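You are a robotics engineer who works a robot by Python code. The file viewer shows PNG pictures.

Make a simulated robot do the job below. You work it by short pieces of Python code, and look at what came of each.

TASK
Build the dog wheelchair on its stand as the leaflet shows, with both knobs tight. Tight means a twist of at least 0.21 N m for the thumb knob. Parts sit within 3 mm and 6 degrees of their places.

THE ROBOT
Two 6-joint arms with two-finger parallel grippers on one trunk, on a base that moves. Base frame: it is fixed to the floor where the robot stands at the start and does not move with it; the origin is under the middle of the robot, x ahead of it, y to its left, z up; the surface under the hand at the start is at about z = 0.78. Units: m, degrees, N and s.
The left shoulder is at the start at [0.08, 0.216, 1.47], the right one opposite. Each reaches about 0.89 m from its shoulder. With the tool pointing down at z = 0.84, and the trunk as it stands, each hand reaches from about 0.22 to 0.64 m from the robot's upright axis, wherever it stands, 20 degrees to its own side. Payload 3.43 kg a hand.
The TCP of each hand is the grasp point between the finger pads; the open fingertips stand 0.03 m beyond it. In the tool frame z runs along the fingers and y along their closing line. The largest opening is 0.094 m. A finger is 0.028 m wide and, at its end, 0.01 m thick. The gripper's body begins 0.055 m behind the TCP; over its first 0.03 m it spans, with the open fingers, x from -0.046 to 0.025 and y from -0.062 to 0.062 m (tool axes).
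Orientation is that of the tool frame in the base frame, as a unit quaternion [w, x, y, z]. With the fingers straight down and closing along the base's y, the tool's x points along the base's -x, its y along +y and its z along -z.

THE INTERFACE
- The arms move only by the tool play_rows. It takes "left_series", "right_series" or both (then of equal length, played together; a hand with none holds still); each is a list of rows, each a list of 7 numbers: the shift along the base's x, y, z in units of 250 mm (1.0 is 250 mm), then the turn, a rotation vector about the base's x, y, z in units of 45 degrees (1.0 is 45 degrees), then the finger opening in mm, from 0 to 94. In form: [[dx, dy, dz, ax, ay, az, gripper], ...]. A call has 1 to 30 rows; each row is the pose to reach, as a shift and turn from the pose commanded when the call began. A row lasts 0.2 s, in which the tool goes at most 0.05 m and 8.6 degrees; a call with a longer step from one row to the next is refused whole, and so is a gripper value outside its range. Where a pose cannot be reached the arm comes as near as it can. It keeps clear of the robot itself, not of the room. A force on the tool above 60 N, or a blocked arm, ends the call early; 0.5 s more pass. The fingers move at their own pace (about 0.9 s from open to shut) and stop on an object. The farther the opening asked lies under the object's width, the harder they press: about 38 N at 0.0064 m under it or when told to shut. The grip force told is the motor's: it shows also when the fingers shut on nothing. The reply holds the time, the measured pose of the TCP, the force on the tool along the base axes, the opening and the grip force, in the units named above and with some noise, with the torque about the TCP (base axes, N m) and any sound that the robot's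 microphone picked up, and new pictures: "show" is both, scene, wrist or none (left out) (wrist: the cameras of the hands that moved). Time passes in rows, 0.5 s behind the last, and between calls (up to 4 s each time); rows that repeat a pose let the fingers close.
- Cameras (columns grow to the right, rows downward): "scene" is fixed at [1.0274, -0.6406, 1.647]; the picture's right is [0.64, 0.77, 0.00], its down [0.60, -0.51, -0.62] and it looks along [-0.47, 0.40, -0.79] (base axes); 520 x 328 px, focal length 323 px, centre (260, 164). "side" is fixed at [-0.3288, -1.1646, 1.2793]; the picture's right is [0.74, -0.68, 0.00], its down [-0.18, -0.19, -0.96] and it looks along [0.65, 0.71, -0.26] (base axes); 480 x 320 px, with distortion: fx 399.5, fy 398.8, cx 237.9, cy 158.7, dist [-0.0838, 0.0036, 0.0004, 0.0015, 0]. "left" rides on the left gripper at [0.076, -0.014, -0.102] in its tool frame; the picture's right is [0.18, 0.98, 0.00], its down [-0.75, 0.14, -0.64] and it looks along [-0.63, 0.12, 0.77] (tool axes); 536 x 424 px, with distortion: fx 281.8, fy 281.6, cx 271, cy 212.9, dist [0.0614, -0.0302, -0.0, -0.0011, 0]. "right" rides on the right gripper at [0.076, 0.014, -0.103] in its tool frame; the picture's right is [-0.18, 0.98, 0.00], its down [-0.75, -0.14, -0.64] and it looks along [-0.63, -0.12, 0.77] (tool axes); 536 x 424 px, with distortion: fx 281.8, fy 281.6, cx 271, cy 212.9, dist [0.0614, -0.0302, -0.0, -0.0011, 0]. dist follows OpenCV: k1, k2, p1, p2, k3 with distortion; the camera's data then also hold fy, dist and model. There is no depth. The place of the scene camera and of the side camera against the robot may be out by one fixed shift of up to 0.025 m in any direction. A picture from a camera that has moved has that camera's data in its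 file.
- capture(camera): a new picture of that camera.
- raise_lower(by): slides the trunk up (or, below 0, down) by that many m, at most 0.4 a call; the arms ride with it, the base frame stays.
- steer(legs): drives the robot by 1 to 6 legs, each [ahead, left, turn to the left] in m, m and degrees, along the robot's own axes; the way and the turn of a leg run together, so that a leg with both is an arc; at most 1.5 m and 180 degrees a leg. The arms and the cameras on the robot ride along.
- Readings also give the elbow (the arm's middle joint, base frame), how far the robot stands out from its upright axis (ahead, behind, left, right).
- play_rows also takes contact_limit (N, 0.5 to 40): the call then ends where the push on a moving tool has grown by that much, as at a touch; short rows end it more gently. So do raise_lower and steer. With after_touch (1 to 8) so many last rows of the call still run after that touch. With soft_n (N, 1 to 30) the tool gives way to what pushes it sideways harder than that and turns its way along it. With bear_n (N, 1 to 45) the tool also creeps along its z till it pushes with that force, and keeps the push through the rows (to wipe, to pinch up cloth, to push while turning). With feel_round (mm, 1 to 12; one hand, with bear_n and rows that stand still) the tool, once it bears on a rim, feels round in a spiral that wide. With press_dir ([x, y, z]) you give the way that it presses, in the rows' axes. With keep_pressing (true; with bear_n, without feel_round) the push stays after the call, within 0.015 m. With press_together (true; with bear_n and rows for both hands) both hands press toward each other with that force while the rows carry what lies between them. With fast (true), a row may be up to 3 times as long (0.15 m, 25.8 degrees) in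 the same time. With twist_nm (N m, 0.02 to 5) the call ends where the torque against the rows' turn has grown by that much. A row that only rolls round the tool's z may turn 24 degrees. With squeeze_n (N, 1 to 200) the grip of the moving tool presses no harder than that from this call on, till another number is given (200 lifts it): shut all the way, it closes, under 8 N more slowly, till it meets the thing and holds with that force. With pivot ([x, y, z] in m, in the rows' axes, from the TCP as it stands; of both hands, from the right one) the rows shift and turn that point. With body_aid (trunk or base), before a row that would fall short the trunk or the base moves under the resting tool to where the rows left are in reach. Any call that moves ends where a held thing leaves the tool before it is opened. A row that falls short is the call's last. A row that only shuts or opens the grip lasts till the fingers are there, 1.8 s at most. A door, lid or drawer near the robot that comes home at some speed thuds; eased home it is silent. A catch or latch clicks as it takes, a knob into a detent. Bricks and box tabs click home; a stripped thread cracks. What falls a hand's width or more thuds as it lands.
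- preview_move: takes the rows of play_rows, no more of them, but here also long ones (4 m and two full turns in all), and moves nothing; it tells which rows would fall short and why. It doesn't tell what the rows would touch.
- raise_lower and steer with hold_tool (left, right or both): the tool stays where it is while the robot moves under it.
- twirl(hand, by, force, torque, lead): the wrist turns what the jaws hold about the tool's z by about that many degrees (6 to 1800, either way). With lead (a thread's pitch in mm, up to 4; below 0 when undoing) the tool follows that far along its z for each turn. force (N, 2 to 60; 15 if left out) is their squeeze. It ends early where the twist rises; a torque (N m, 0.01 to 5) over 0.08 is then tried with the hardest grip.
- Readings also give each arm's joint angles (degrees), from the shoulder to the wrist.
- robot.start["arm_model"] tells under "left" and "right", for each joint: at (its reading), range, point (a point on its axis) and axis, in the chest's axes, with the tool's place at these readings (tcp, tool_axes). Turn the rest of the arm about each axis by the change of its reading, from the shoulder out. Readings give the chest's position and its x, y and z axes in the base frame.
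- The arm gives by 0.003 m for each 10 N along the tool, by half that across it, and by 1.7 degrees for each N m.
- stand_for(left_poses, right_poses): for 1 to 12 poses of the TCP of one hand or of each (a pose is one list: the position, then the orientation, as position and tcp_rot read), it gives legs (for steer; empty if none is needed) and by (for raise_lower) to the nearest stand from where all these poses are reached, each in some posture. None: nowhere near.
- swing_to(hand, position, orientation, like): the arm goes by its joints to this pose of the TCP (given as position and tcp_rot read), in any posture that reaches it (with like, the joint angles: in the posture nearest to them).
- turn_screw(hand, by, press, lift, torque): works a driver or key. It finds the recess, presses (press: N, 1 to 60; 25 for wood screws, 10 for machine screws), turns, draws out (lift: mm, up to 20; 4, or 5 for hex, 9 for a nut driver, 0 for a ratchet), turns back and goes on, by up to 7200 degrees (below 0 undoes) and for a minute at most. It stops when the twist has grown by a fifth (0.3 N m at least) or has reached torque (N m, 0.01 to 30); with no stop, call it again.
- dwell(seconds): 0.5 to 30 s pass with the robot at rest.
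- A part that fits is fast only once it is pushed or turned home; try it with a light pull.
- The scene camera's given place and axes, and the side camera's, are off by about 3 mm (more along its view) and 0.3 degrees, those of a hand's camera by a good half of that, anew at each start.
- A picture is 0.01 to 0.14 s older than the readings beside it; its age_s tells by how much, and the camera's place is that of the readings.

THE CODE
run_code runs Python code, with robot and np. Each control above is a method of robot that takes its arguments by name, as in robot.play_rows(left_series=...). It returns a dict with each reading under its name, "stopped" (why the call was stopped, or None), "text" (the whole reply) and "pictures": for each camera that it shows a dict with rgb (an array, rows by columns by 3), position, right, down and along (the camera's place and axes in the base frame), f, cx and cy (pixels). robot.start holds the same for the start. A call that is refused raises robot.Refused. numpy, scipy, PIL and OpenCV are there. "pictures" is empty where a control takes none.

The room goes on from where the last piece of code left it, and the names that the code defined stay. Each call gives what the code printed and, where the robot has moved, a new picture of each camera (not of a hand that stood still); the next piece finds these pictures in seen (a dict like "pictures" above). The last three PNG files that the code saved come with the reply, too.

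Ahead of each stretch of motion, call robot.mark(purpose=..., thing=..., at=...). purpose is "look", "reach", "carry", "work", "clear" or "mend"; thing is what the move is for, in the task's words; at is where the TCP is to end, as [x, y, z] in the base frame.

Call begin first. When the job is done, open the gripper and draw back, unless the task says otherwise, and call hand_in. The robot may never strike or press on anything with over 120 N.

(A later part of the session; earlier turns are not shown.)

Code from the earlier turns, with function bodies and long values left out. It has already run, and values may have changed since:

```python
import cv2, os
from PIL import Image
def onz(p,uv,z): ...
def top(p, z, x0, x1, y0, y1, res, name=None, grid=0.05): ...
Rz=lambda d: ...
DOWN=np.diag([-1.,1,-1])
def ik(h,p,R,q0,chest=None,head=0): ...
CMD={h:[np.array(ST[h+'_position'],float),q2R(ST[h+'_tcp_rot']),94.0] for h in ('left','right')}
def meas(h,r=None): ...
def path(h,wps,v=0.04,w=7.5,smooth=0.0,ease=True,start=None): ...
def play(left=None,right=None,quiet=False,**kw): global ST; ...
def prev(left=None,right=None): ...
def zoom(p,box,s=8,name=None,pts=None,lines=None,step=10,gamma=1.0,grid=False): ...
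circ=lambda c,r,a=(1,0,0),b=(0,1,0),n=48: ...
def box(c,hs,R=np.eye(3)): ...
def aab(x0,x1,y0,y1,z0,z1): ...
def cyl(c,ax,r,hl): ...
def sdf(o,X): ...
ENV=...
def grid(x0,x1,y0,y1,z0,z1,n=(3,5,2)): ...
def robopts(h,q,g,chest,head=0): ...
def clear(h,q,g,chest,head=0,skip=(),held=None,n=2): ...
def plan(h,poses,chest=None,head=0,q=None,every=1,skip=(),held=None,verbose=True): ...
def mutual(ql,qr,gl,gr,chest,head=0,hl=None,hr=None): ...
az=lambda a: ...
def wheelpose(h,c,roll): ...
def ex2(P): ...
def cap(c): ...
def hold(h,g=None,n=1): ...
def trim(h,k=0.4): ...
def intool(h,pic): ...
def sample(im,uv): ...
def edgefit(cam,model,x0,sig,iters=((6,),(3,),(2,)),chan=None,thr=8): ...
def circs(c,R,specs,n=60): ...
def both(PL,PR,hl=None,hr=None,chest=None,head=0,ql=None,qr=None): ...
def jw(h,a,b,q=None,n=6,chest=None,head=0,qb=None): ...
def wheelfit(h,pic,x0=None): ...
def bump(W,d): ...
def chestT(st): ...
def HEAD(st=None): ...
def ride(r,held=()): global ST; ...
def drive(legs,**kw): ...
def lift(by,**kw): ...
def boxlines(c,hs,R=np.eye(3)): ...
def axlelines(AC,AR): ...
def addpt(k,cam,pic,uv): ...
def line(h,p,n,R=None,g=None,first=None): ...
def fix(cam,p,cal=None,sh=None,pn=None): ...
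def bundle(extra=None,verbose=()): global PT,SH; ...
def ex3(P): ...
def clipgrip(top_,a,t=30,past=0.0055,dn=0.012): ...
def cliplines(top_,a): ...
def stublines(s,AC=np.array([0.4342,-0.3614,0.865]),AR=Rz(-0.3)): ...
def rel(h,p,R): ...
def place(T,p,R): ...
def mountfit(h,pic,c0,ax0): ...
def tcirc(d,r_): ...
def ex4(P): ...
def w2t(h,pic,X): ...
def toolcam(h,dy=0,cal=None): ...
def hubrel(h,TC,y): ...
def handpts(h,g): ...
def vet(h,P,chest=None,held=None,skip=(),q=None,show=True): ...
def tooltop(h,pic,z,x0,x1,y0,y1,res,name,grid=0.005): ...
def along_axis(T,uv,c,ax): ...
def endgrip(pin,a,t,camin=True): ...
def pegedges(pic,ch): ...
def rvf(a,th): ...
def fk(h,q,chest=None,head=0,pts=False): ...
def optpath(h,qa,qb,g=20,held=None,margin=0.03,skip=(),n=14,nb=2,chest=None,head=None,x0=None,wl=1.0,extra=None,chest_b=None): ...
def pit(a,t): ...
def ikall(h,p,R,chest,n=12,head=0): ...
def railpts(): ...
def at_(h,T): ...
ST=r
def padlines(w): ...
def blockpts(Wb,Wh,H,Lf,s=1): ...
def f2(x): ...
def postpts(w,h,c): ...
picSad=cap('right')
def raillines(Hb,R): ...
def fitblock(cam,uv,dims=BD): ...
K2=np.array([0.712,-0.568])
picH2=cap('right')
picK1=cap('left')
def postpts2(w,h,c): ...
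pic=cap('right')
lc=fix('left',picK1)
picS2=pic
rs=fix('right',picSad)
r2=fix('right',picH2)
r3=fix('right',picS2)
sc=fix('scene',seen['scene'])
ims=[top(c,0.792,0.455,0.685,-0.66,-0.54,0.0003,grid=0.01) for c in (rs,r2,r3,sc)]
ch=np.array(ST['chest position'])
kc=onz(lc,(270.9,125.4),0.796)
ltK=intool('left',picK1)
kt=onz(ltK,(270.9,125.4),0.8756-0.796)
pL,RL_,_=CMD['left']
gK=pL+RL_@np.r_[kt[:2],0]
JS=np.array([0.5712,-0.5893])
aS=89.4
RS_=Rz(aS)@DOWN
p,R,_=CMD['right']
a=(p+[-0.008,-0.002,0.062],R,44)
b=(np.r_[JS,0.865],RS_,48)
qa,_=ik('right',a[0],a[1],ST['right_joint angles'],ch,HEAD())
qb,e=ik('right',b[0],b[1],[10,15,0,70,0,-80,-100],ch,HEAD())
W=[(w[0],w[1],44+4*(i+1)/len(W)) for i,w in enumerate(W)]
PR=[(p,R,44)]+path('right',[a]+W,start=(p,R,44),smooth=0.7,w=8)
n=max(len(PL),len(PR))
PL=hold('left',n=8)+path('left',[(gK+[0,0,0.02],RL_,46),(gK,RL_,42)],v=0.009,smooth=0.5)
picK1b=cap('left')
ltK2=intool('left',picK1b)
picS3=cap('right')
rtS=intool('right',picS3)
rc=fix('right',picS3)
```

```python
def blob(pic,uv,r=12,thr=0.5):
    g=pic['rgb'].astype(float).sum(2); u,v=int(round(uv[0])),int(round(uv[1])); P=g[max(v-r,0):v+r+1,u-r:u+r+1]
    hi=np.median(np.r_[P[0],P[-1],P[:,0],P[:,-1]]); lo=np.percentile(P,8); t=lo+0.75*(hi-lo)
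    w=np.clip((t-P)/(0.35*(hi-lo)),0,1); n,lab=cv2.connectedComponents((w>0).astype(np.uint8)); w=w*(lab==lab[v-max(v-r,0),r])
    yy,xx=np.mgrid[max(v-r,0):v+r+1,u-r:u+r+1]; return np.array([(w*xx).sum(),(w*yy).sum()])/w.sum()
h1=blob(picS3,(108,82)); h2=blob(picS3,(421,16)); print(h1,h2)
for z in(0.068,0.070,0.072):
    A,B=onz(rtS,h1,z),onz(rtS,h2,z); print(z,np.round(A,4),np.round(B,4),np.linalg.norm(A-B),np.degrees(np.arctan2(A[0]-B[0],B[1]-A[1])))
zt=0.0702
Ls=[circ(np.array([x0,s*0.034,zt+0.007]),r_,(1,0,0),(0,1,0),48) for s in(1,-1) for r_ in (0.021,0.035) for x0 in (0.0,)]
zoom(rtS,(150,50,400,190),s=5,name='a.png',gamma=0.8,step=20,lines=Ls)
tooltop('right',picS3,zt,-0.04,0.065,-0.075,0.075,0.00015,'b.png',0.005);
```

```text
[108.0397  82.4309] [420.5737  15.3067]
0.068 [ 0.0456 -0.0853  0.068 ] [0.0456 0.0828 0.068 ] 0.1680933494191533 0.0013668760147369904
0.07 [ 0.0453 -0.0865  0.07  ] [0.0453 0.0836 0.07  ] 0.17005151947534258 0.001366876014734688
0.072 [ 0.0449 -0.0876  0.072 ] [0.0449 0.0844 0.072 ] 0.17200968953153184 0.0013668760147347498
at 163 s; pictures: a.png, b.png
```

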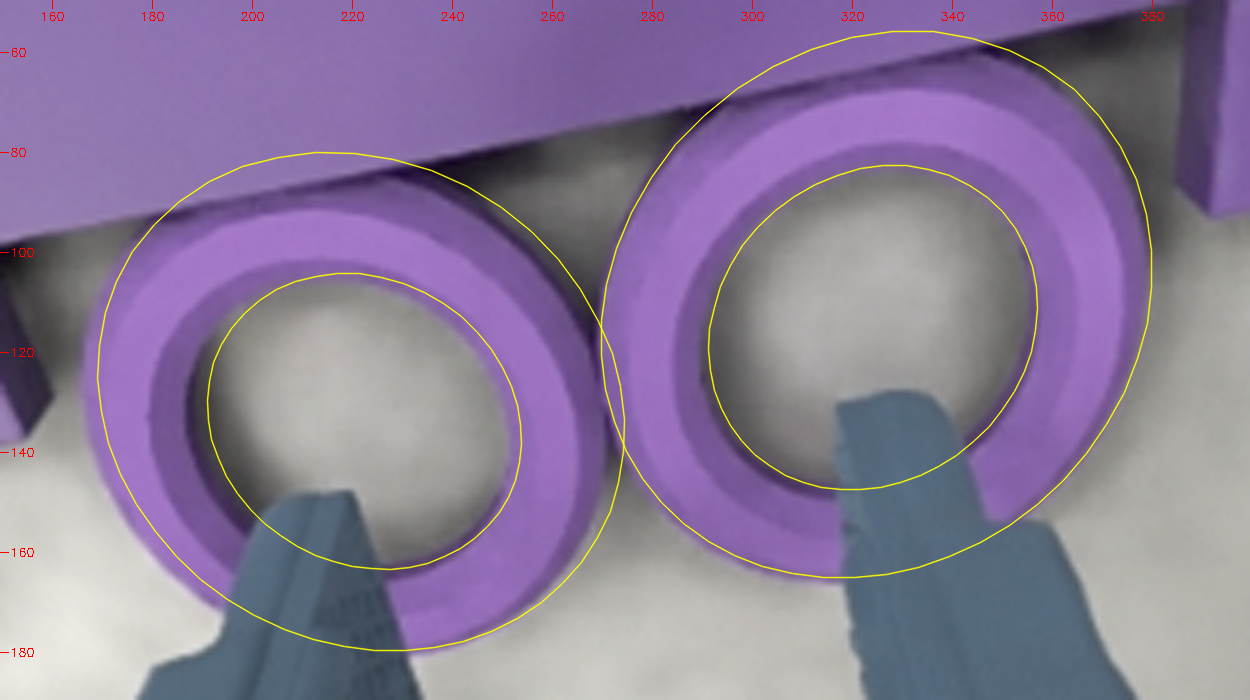

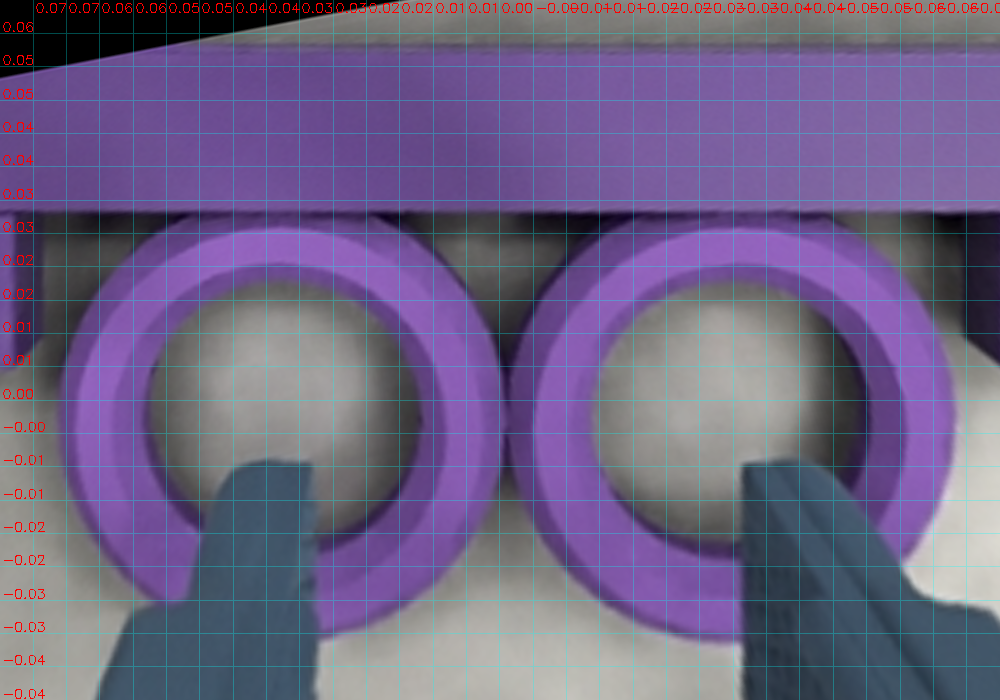

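```python
p,R,_=CMD['right']; gS=p+R@[-0.0005,-0.0014,0]+[0,0,-0.0523]
PR=path('right',[(gS+[0,0,0.025],R,48),(gS,R,48)],v=0.013,smooth=0.5)+[(gS,R,0)]
PL=hold('left',n=len(PR)-1)+hold('left',0)
robot.mark(purpose='reach',thing='saddle and first knob',at=list(gS))
r=play(left=PL,right=PR); trim('left'); trim('right')
picS4=cap('right'); rtS=intool('right',picS4); picK1c=cap('left')
for bx,by in((-0.02,-0.37),(-0.01,-0.37),(-0.03,-0.365),(0,-0.37)):
    c=np.array([bx,by,1.505]); o=[]
    for h,p_,R_,q in(('right',[0.479,-0.3615,1.074],DOWN,[-28,20,0,90,0,-110,28]),('right',[0.435,-0.276,1.075],Rz(39)@DOWN,[-38,20,0,90,0,-110,0]),('left',[0.434,-0.4465,1.075],Rz(-39)@DOWN,[-38,20,0,90,0,-110,0])):
        q,e=ik(h,np.array(p_),R_,q,c,0); o.append((np.round(q[[0,1,3,5]]).tolist(),round(e)))
    for cz in(1.25,1.2):
        q,e=ik('right',np.r_[K2,0.8135],DOWN,[0,50,0,30,0,-80,0],[bx,by,cz],0); o.append((cz,np.round(q[[0,1,3,5]]).tolist(),round(e),clear('right',q,44,np.array([bx,by,cz]),0,skip=('table','knob2','saddle'),n=1)))
    print(bx,by,o)
```

```text
left p [ 0.3756 -0.1461  0.8144] err [0.5 0.5 0.8] ang 0.2 F [-0.5, 1.4, 2.0] T [0.01, 0.02, 0.0] w 0.0288 gf 37.9 q [-18.7, -21.2, 0.0, 94.4, 0.2, -73.3, 18.3]
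right p [ 0.572  -0.5889  0.8121] err [-0.  -0.  -0.2] ang 0.2 F [0.6, 0.6, -1.6] T [0.04, 0.01, -0.01] w 0.0328 gf 38.1 q [11.1, 9.5, 0.0, 63.1, 0.0, -72.8, -100.4]
t 169.3 chest [0.1109, -0.3002, 1.4979] stopped: None ["left joints allow a turn about the tool's z of: [190.0, -150.0]", "right joints allow a turn about the tool's z of: [270.0, -70.0]"]
-0.02 -0.37 [([-28.0, 22.0, 92.0, -114.0], 0), ([-40.0, 24.0, 89.0, -113.0], 0), ([-38.0, 22.0, 92.0, -114.0], 0), (1.25, [-2.0, 64.0, 12.0, -76.0], 6, [(55, 'leaflet', 'body')]), (1.2, [-2.0, 61.0, 28.0, -90.0], 0, [(58, 'leaflet', 'body')])]
-0.01 -0.37 [([-29.0, 21.0, 94.0, -115.0], 0), ([-40.0, 23.0, 91.0, -114.0], 0), ([-39.0, 21.0, 94.0, -115.0], 0), (1.25, [-2.0, 62.0, 18.0, -80.0], 0, [(58, 'leaflet', 'body')]), (1.2, [-2.0, 57.0, 38.0, -94.0], 0, [(58, 'leaflet', 'body')])]
-0.03 -0.365 [([-27.0, 23.0, 90.0, -114.0], 0), ([-38.0, 25.0, 88.0, -113.0], 0), ([-38.0, 24.0, 90.0, -113.0], 0), (1.25, [-1.0, 65.0, 12.0, -74.0], 12, [(52, 'leaflet', 'body')]), (1.2, [-1.0, 69.0, 12.0, -81.0], 2, [(57, 'leaflet', 'body')])]
0 -0.37 [([-29.0, 19.0, 96.0, -115.0], 2), ([-41.0, 21.0, 93.0, -115.0], 0), ([-40.0, 19.0, 96.0, -115.0], 2), (1.25, [-2.0, 55.0, 32.0, -87.0], 0, [(58, 'leaflet', 'body')]), (1.2, [-2.0, 53.0, 44.0, -97.0], 0, [(58, 'leaflet', 'body')])]
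at 169 s; pictures: scene, right, left, side
```

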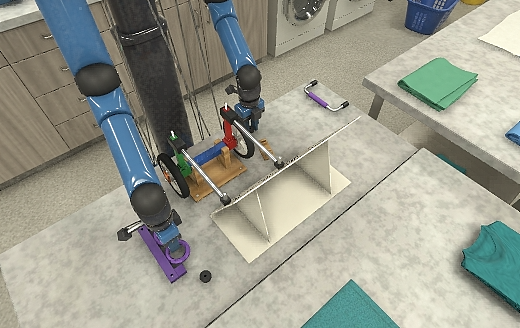

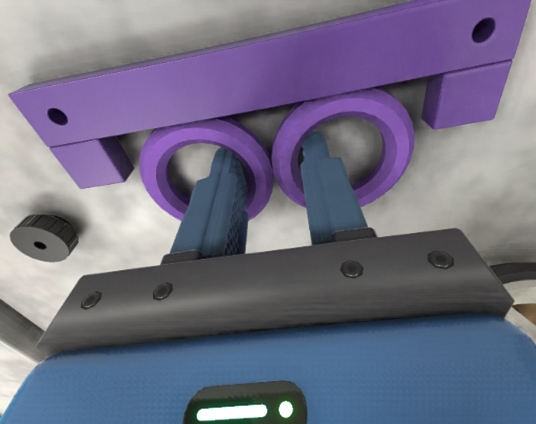

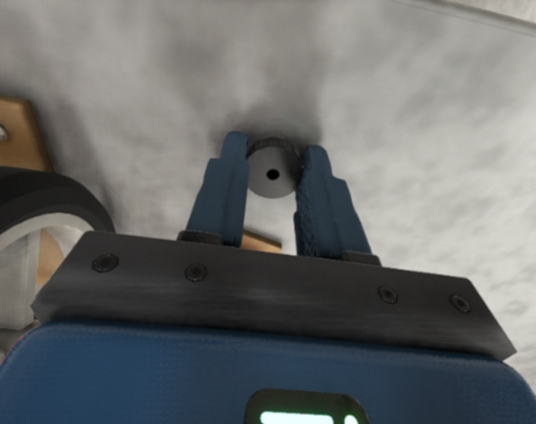

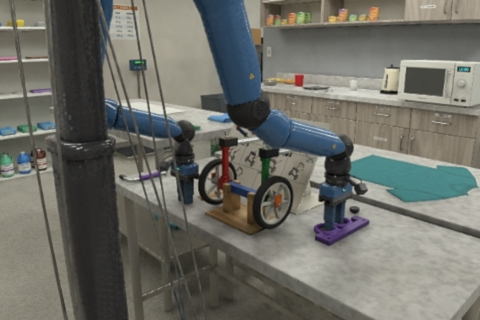

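```python
h1=blob(picS4,(57,116),14); h2=blob(picS4,(484,30),17); print(h1,h2)
def fitsaddle(cam,h1,h2):
    from scipy.optimize import brentq
    z=brentq(lambda z:np.linalg.norm(onz(cam,h1,z)-onz(cam,h2,z))-0.170,-0.02,0.2); return onz(cam,h1,z),onz(cam,h2,z)
print(fitsaddle(rtS,h1,h2))
del ENV['saddle'],ENV['knob1']
PL=path('left',[(CMD['left'][0]+[0,0.006,0.09],CMD['left'][1],0)],v=0.02)
PR=path('right',[(CMD['right'][0]+[-0.005,0,0.10],CMD['right'][1],0)],v=0.02)
robot.mark(purpose='carry',thing='saddle',at=[0.479,-0.3615,1.074])
r=play(left=PL,right=PR); trim('left'); trim('right')
picS5=cap('right'); h1=blob(picS5,(57,116),14); h2=blob(picS5,(484,30),17); print(h1,h2,fitsaddle(rtS,h1,h2))
```

```text
[ 57.0423 116.1276] [482.9475  29.6753]
(array([ 0.0457, -0.085 ,  0.0178]), array([0.0457, 0.085 , 0.0178]))
left p [ 0.3741 -0.1415  0.9038] err [-1.2 -1.1 -0.1] ang 0.2 F [0.2, -0.6, -0.5] T [0.01, 0.03, -0.02] w 0.0288 gf 38.2 q [-17.3, -25.5, 0.0, 113.8, 0.2, -88.4, 16.9]
right p [ 0.5667 -0.5884  0.9118] err [-0.3  0.5 -0.4] ang 0.1 F [-0.4, 0.9, -1.2] T [0.0, 0.0, 0.02] w 0.0328 gf 38.2 q [11.2, 4.4, 0.0, 88.0, 0.0, -92.5, -100.6]
t 171.2 chest [0.1112, -0.3001, 1.4979] stopped: None ["left joints allow a turn about the tool's z of: [190.0, -150.0]", "right joints allow a turn about the tool's z of: [270.0, -70.0]"]
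[ 57.0309 116.1439] [482.8828  29.6076] (array([ 0.0457, -0.085 ,  0.0179]), array([0.0457, 0.085 , 0.0179]))
at 171 s; pictures: scene, right, left, side
```

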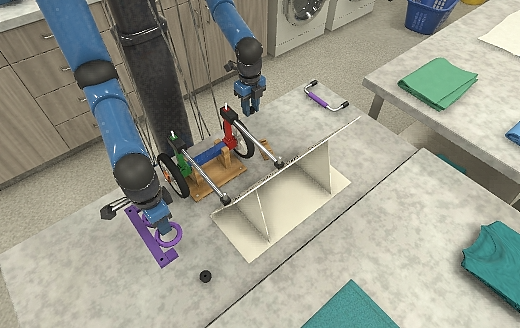

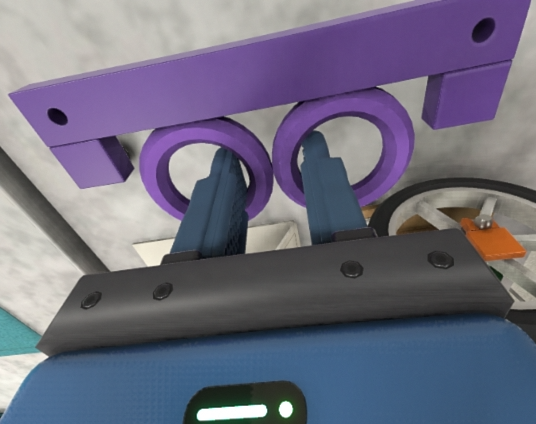

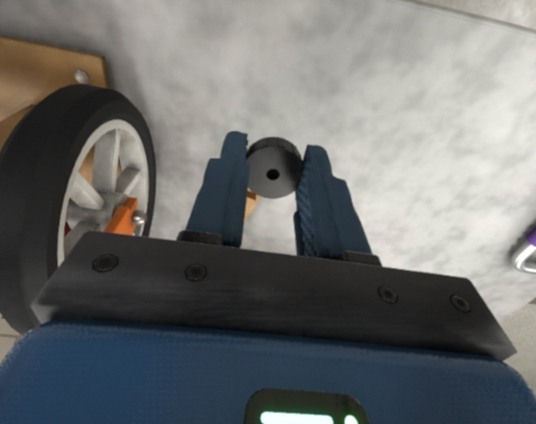

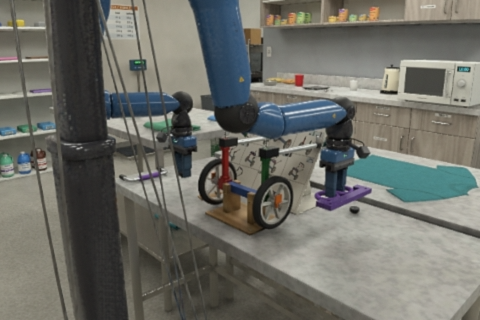

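```python
x,y,hd=ST['robot x, y, heading']
r=drive([[-0.019-x,-0.37-y,0]],hold_tool='both')
print(ST['trunk travel left (down, up)'])
up=ST['trunk travel left (down, up)'][1]-0.001
if up>0.003: r=lift(up)
print(ST['trunk travel left (down, up)'],ST['chest position'])
```

```text
left p [ 0.374  -0.1413  0.9043] err [-0.8 -0.5  0.4] ang 0.2 F [-0.6, 0.0, 0.3] T [-0.03, 0.01, 0.05] w 0.0288 gf 38.2 q [2.1, -6.2, 0.0, 98.4, 0.2, -92.3, -2.5]
right p [ 0.5657 -0.5876  0.911 ] err [-1.2  1.1 -1.1] ang 0.1 F [-0.1, 0.1, -1.0] T [0.01, 0.01, 0.04] w 0.0324 gf 37.9 q [0.6, 26.9, 0.0, 56.1, 0.0, -83.1, -90.0]
t 177.4 chest [-0.0204, -0.3686, 1.4979] stopped: None []
head 0.1203198117902328 [-0.0226, -0.3704, 0.1]
[-0.83, 0.01]
left p [ 0.3752 -0.1412  0.913 ] err [ 1.5 -0.3 -1.1] ang 0.1 F [-0.4, 0.5, 0.8] T [0.04, 0.0, -0.03] w 0.0288 gf 38.0 q [2.2, -6.2, 0.0, 98.1, 0.2, -92.1, -2.6]
right p [ 0.567  -0.5893  0.9196] err [ 1.3 -1.1 -2.1] ang 0.0 F [0.9, 0.0, -0.2] T [0.01, 0.03, 0.01] w 0.0324 gf 38.3 q [0.6, 27.0, 0.0, 55.8, 0.0, -82.9, -90.0]
t 178.4 chest [-0.0209, -0.3684, 1.5082] stopped: None []
head 0.12032096010586948 [-0.0227, -0.3705, 0.1]
[-0.839, 0.001] [-0.0209, -0.3684, 1.5082]
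at 178 s; pictures: scene, right, left, side
```

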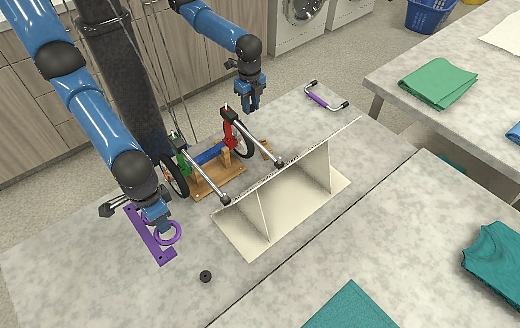

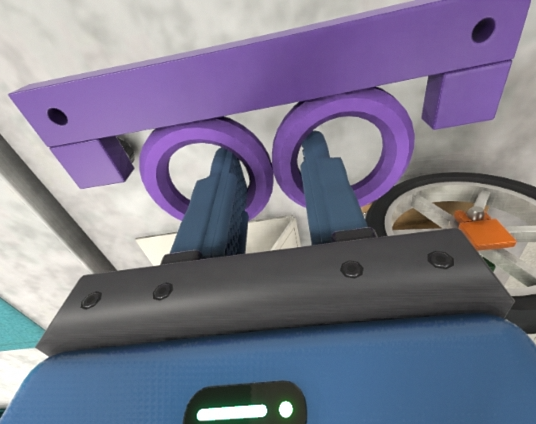

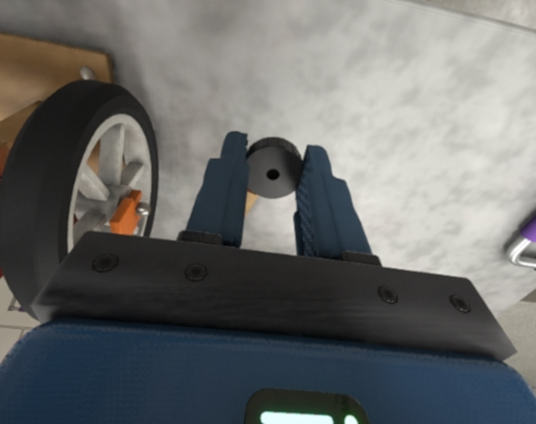

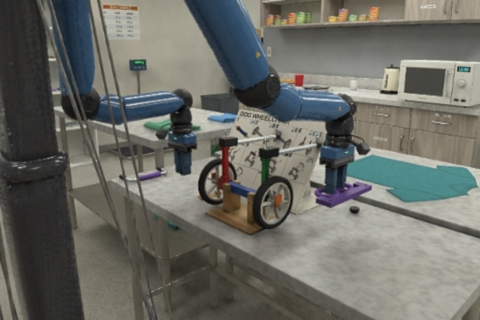

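```python
ENV['studG']=cyl([0.4345,-0.4468,1.0225],[0,0,1],0.003,0.015); ENV['studR']=cyl([0.4355,-0.2768,1.0225],[0,0,1],0.003,0.015)
ch=np.array(ST['chest position'])
HS=np.array([[x,y,z] for x in(0.058,0.034) for y in np.linspace(-0.098,0.098,15) for z in(0.0178,0.0318)]+[[0.01,y,z] for y in(-0.098,-0.075,0.075,0.098) for z in(0.0178,0.0318)]+[[0.035*np.cos(t),s*0.035+0.035*np.sin(t),z] for s in(1,-1) for t in np.linspace(0,2*np.pi,13)[:-1] for z in(0.02,0.0318)])
RSf=Rz(-0.33)@DOWN; mid=np.array([0.435,-0.3618,0]); tS=mid-RSf@[0.0457,0,0]
look=tS+[0.024,0,1.077]
p,R,_=CMD['right']
wp=[(np.array([0.566,-0.585,1.02]),Rz(80)@DOWN,0),(np.array([0.562,-0.555,1.078]),Rz(62)@DOWN,0),(np.array([0.548,-0.47,1.087]),Rz(30)@DOWN,0),(np.array([0.522,-0.39,1.085]),Rz(6)@DOWN,0),(look,RSf,0)]
PR=path('right',wp,smooth=1.0,v=0.035,w=7)
ok=vet('right',[(a,b,33) for a,b,c in PR],held=HS); both([CMD['left']],PR,hr=HS,head=HEAD()); r=prev(right=PR+[(tS+[0,0,1.076],RSf,0),(tS+[0,0,1.04],RSf,0)])
```

```text
right rows 16 ikerr 0.0 j6 -113 dq 10 q [ -26.   25.   87.    0. -112.   27.] 63:wheelR/he 69:wheelR/he 82:wheelR/he 74:rail2/he 60:rail2/he 51:rail2/he 44:rail2/he 40:rail2/he 25:studG/he 20:studG/he 33:studG/he 42:studG/he 43:studG/he 37:studR/he 16:studR/he 12:studG/he
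mutual (80, 'body', 'held', 15) end (80, 'body', 'held', 15)
every row is in reach
at 180 s; pictures: scene, side
```

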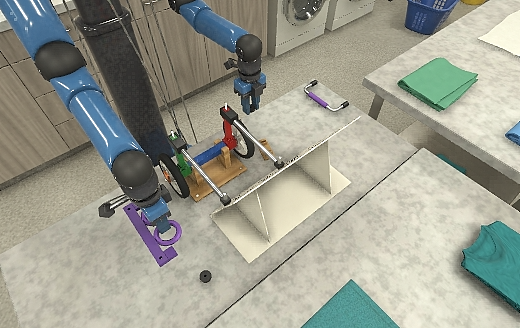

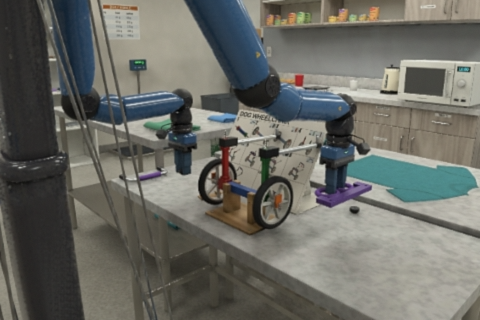

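```python
sc0=fix('scene',cap('scene'))
look=tS+[0.020,0,1.077]; wp[-1]=(look,RSf,0)
PR=path('right',wp,smooth=1.0,v=0.035,w=7)
robot.mark(purpose='carry',thing='saddle',at=list(tS+[0,0,1.043]))
r=play(right=PR); trim('right')
picS6=cap('right'); rt=intool('right',picS6); rc=fix('right',picS6)
Ls=[np.array([[*P,1.011],[*P,1.037]]) for P in((0.4345,-0.4468),(0.4355,-0.2768))]
zoom(rc,(10,20,150,150),s=7,name='a.png',gamma=0.6,step=10,lines=Ls)
zoom(rc,(400,0,536,100),s=7,name='b.png',gamma=0.6,step=10,lines=Ls)
print(meas('right'))
```

```text
right p [ 0.5016 -0.3625  1.074 ] err [ 0.9 -0.4 -3. ] ang 0.3 F [-0.1, -0.2, -0.6] T [0.01, -0.04, -0.01] w 0.0324 gf 37.8 q [-26.7, 24.9, 0.0, 87.3, -0.4, -112.2, 27.1]
t 186.2 chest [-0.021, -0.3683, 1.5082] stopped: None ["right joints allow a turn about the tool's z of: [140.0, -200.0]"]
(array([ 0.5016, -0.3625,  1.074 ]), array([[-1.   ,  0.008, -0.   ],
       [ 0.008,  1.   , -0.004],
       [-0.   , -0.004, -1.   ]]))
at 186 s; pictures: scene, right, side, a.png, b.png
```

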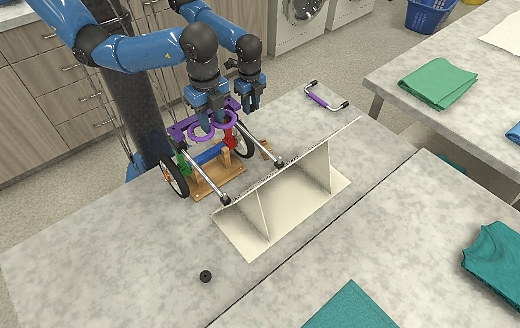

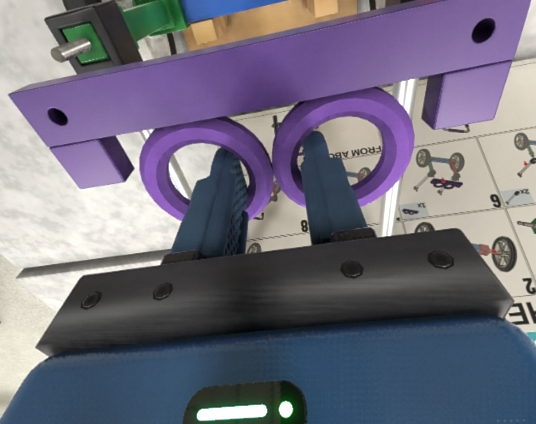

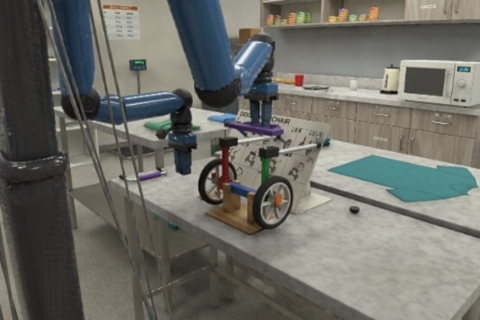

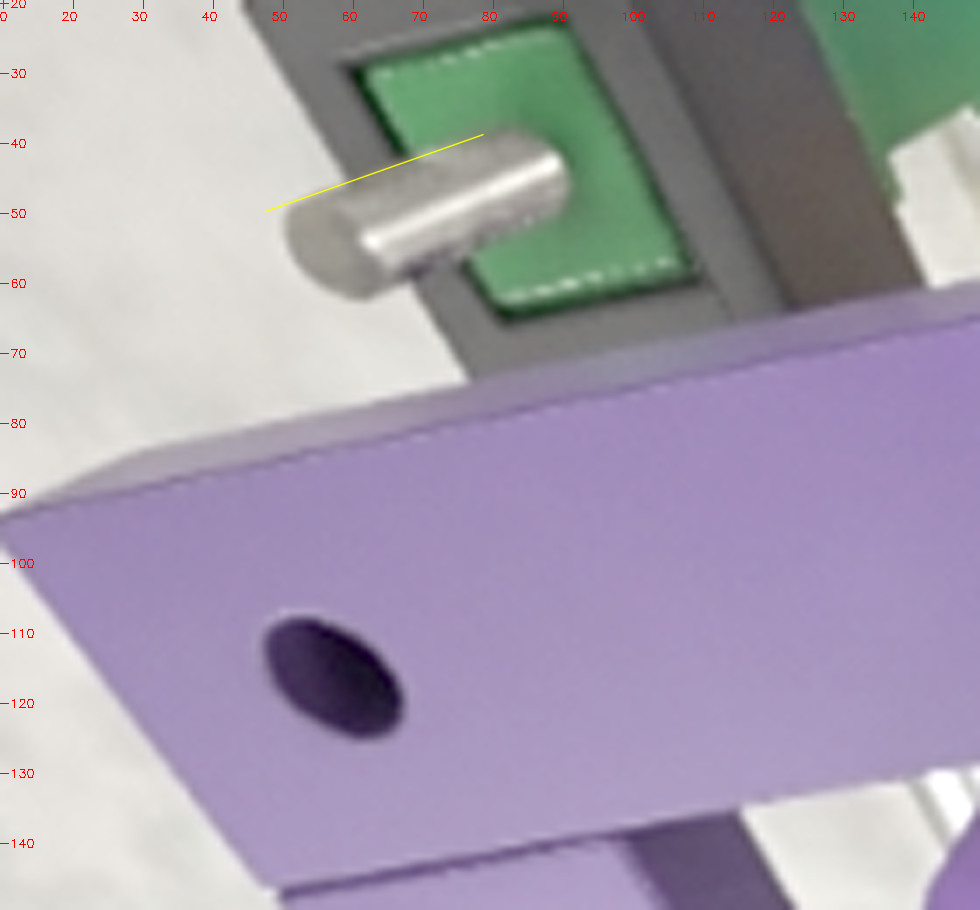

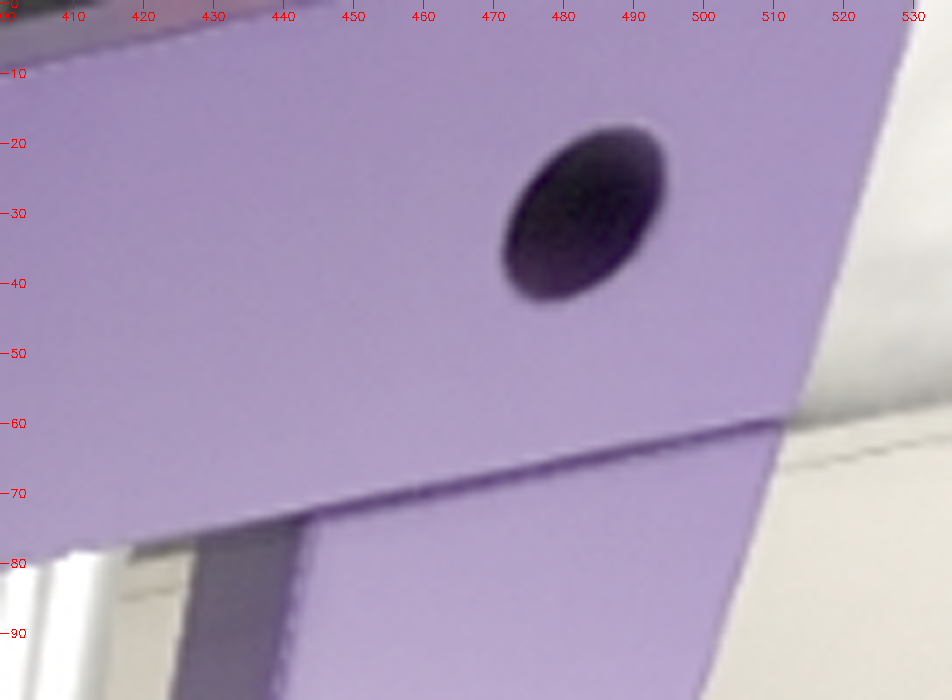

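```python
zoom(rc,(30,0,230,80),s=7,name='a.png',gamma=0.6,step=10)
zoom(rc,(170,0,430,70),s=6,name='b.png',gamma=0.6,step=10)
for z in(0.060,0.063,0.066):
    C=[onz(rt,u,z) for u in((60.7,29.2),(89.5,22.3),(108,57.8),(81.3,63.8))]; print(z,np.round(np.mean(C,0),4),[round(np.linalg.norm(C[i]-C[i-1])*1000,1) for i in range(4)],np.round(onz(rt,(84.3,45.3),z),4))
for z in(0.034,0.037,0.040,0.043): print(z,np.round(onz(rt,(58.7,55),z),4))
sd=fix('side',seen['side']); sc=fix('scene',seen['scene'])
Ls=[np.array([[*P,0.882],[*P,1.011],[*P,1.037]]) for P in((0.4345,-0.4468),(0.4355,-0.2768))]
Hs=[at_('right',(np.array([0.0457,s*0.085,z]),np.eye(3)))[0] for s in(1,-1) for z in(0.0178,0.0318)]
im=np.hstack([zoom(sd,(210,110,295,190),s=9,gamma=0.7,lines=Ls+[np.array(Hs[:2]),np.array(Hs[2:])]),zoom(sc0,(160,95,240,175),s=9,gamma=0.7,lines=Ls)]); Image.fromarray(im).save('c.png')
```

```text
0.06 [ 0.0653 -0.0818  0.06  ] [np.float64(15.3), np.float64(15.1), np.float64(15.2), np.float64(14.9)] [ 0.0648 -0.0826  0.06  ]
0.063 [ 0.0651 -0.0836  0.063 ] [np.float64(15.6), np.float64(15.4), np.float64(15.5), np.float64(15.2)] [ 0.0646 -0.0844  0.063 ]
0.066 [ 0.0649 -0.0853  0.066 ] [np.float64(15.9), np.float64(15.7), np.float64(15.8), np.float64(15.4)] [ 0.0644 -0.0861  0.066 ]
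0.034 [ 0.0651 -0.0801  0.034 ]
0.037 [ 0.0649 -0.0821  0.037 ]
0.04 [ 0.0647 -0.0842  0.04  ]
0.043 [ 0.0644 -0.0862  0.043 ]
at 186 s; pictures: a.png, b.png, c.png
```

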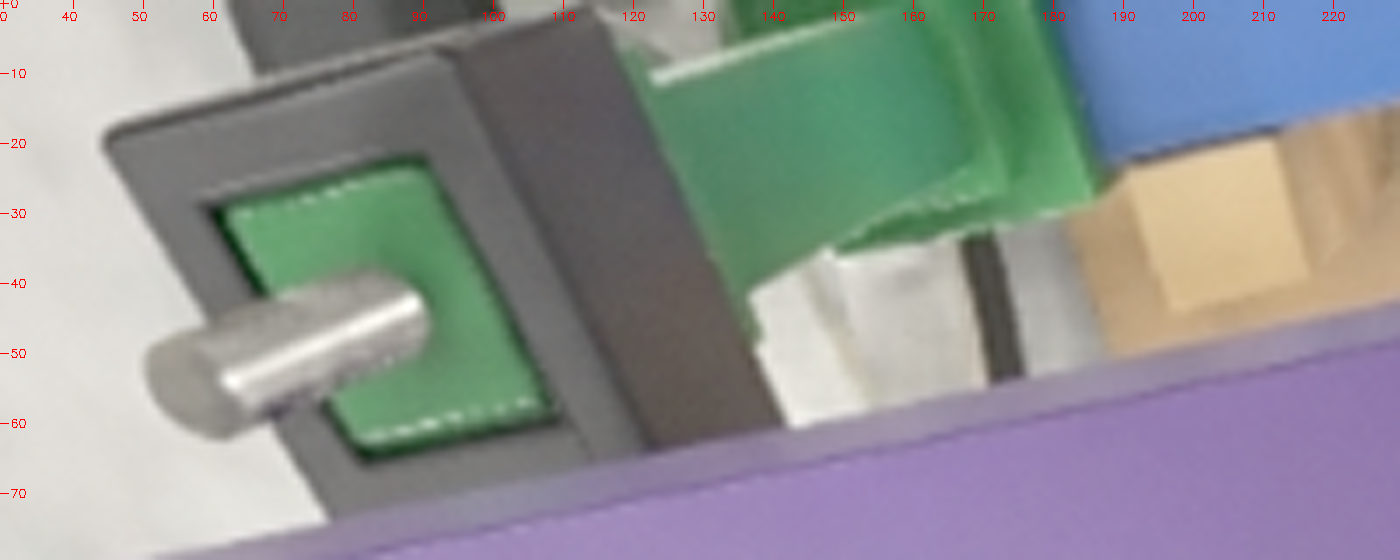

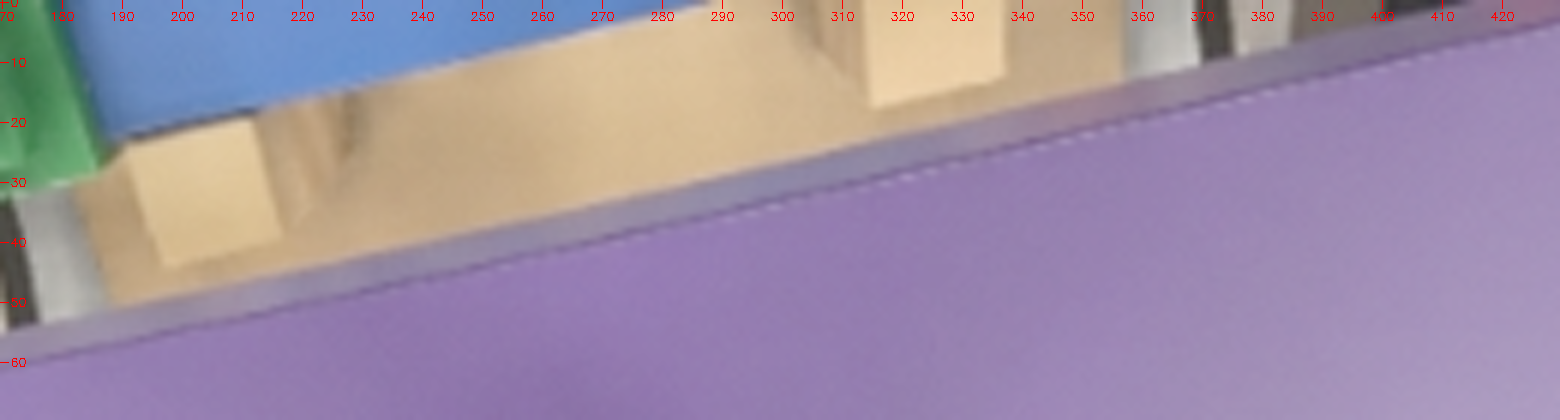

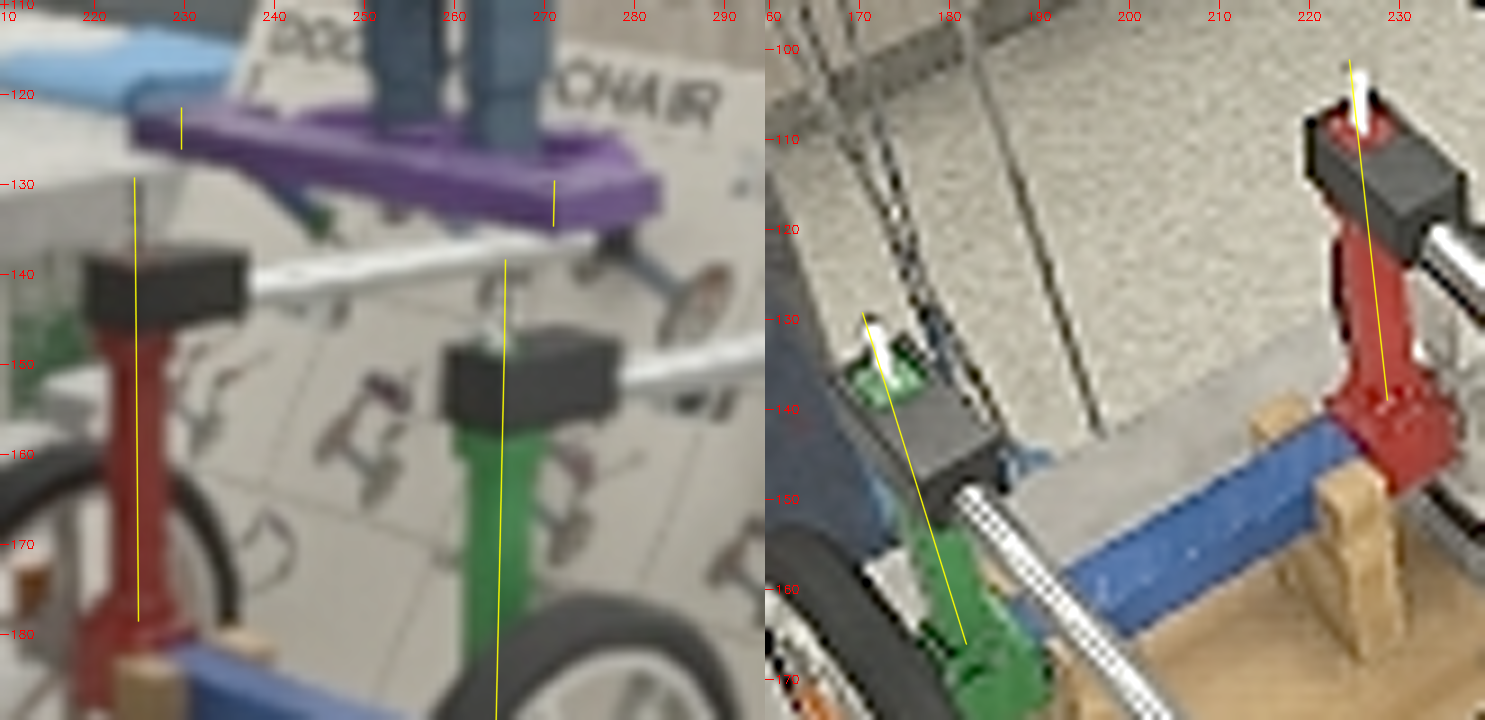

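```python
for dz in(-0.002,0,0.002):
    zb=0.089+dz
    g1,g2,r1,r2=[onz(rt,u,zb) for u in((119.5,8),(142,60),(385.8,0),(384.6,8))]
    print('blocks',zb,np.round([g1[1],g2[1],r1[1],r2[1]],4),'mid',round((g1[1]+r1[1])/2,4),'gap',round(r1[1]-g1[1],4))
    zf=0.198+dz
    F=[onz(rt,u,zf) for u in((197,44.5),(216.6,39.6),(315,17.7),(337.5,12))]
    print(' forks',np.round(np.array(F)[:,:2],4).tolist(),'yaw',np.degrees(np.arctan2((F[2]+F[3]-F[0]-F[1])[0],(F[2]+F[3]-F[0]-F[1])[1])),'mid',np.mean(F,0)[1])
    A=[onz(rt,u,0.200+dz) for u in((190,22.4),(250,8.8),(286,0.3))]; print(' axle',np.round(np.array(A)[:,:2],4).tolist(),np.degrees(np.arctan2((A[2]-A[0])[0],(A[2]-A[0])[1])))
    print(' socket',np.round(onz(rt,(185.8,28.7),0.193+dz),4))
tooltop('right',picS6,0.198,0.03,0.075,-0.10,0.10,0.00015,'a.png',0.005)
tooltop('right',picS6,0.080,-0.07,0.075,-0.11,0.11,0.0002,'b.png',0.005);
```

```text
blocks 0.087 [-0.0694 -0.0696  0.0714  0.071 ] mid 0.001 gap 0.1408
 forks [[0.0389, -0.062], [0.0394, -0.0433], [0.0391, 0.0454], [0.0394, 0.0646]] yaw 0.06893661785841736 mid 0.0011796920546216522
 axle [[0.0555, -0.0626], [0.0554, -0.0086], [0.0553, 0.0226]] -0.09258724814977214
 socket [ 0.0523 -0.0661  0.191 ]
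blocks 0.089 [-0.0703 -0.0704  0.072   0.0716] mid 0.0008 gap 0.1422
 forks [[0.0386, -0.0625], [0.0391, -0.0437], [0.0389, 0.0456], [0.0392, 0.065]] yaw 0.06893661785841682 mid 0.0010974172095237524
 axle [[0.0553, -0.0631], [0.0552, -0.0087], [0.0552, 0.0227]] -0.0925872481497751
 socket [ 0.0522 -0.0666  0.193 ]
blocks 0.091 [-0.0712 -0.0713  0.0726  0.0722] mid 0.0007 gap 0.1437
 forks [[0.0384, -0.063], [0.0389, -0.0441], [0.0386, 0.0458], [0.0389, 0.0653]] yaw 0.06893661785841633 mid 0.0010151423644258663
 axle [[0.0552, -0.0636], [0.0551, -0.0089], [0.0551, 0.0227]] -0.09258724814977337
 socket [ 0.052  -0.0672  0.195 ]
at 186 s; pictures: a.png, b.png
```

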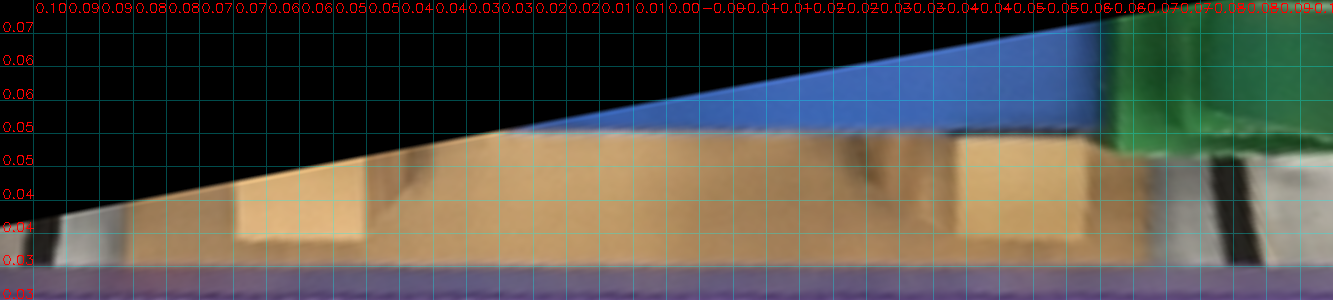

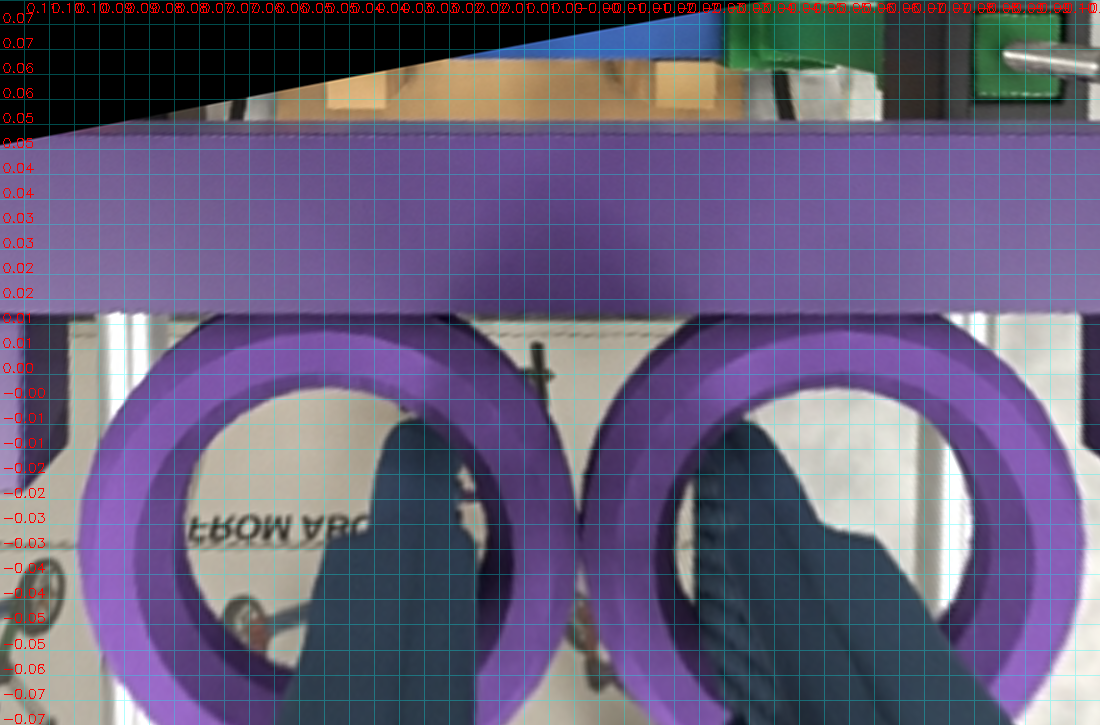

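```python
p,R,_=CMD['right']; t0=p+R@[0.019,0.0008,0]; t0[2]=p[2]
P=[(p+(t0-p)*0.35,R,0),(p+(t0-p)*0.7+[0,0,-0.0005],R,0),(p+(t0-p)*0.93+[0,0,-0.001],R,0),(t0+[0,0,-0.0025],R,0)]+[(t0+[0,0,-d],R,0) for d in np.linspace(0.005,0.036,9)]
robot.mark(purpose='work',thing='saddle',at=list(P[-1][0]))
r=play(right=P,contact_limit=4)
print(meas('right')[0]-p)
```

```text
right p [ 0.4822 -0.3611  1.0433] err [0.1 0.2 3.5] ang 0.4 F [0.7, -0.6, 0.1] T [0.06, 0.1, 0.03] w 0.0323 gf 38.0 q [-27.6, 21.1, 0.0, 87.3, 0.3, -108.7, 28.0]
t 189.8 chest [-0.0205, -0.3684, 1.5081] stopped: stopped in row 13 (right hand): the force on the tool changed by as much as was asked; the commanded pose now lies on the row's line, as far along as the tool got ["right joints allow a turn about the tool's z of: [140.0, -200.0]", "stopped in row 13 (right hand): the force on the tool changed by as much as was asked; the commanded pose now lies on the row's line, as far along as the tool got"]
[-0.0189  0.0011 -0.0325]
at 190 s; pictures: scene, right, side
```

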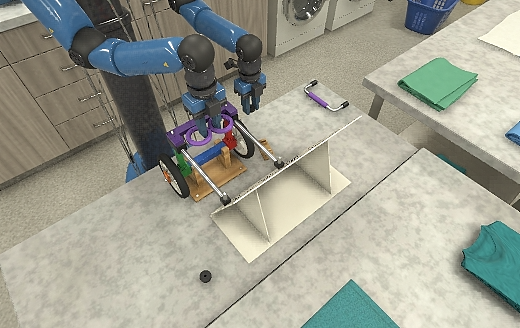

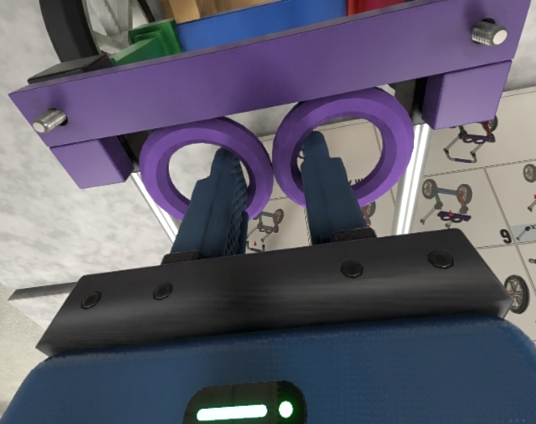

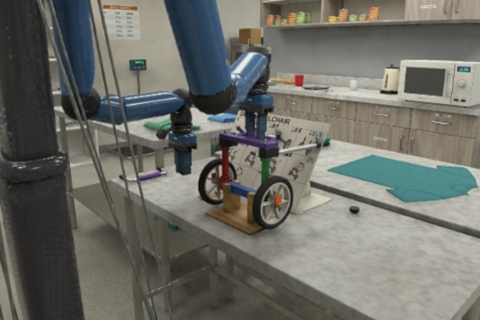

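```python
picS7=cap('right'); rt=intool('right',picS7)
Image.fromarray(np.hstack([zoom(rt,(25,95,85,145),s=12,gamma=0.8),zoom(rt,(462,5,522,55),s=12,gamma=0.8)])).save('a.png')
A,B=fitsaddle(rt,(39.2,127.2),(497.3,36.5)); print(A,B,[at_('right',(x,np.eye(3)))[0] for x in(A,B)])
zoom(intool('right',picS2),(255,195,295,250),s=16,gamma=0.8,name='b.png',step=5);
```

```text
[ 0.0455 -0.0862  0.0071] [0.0454 0.0838 0.0071] [array([ 0.4363, -0.4471,  1.0365]), array([ 0.4371, -0.2771,  1.0365])]
at 192 s; pictures: a.png, b.png
```

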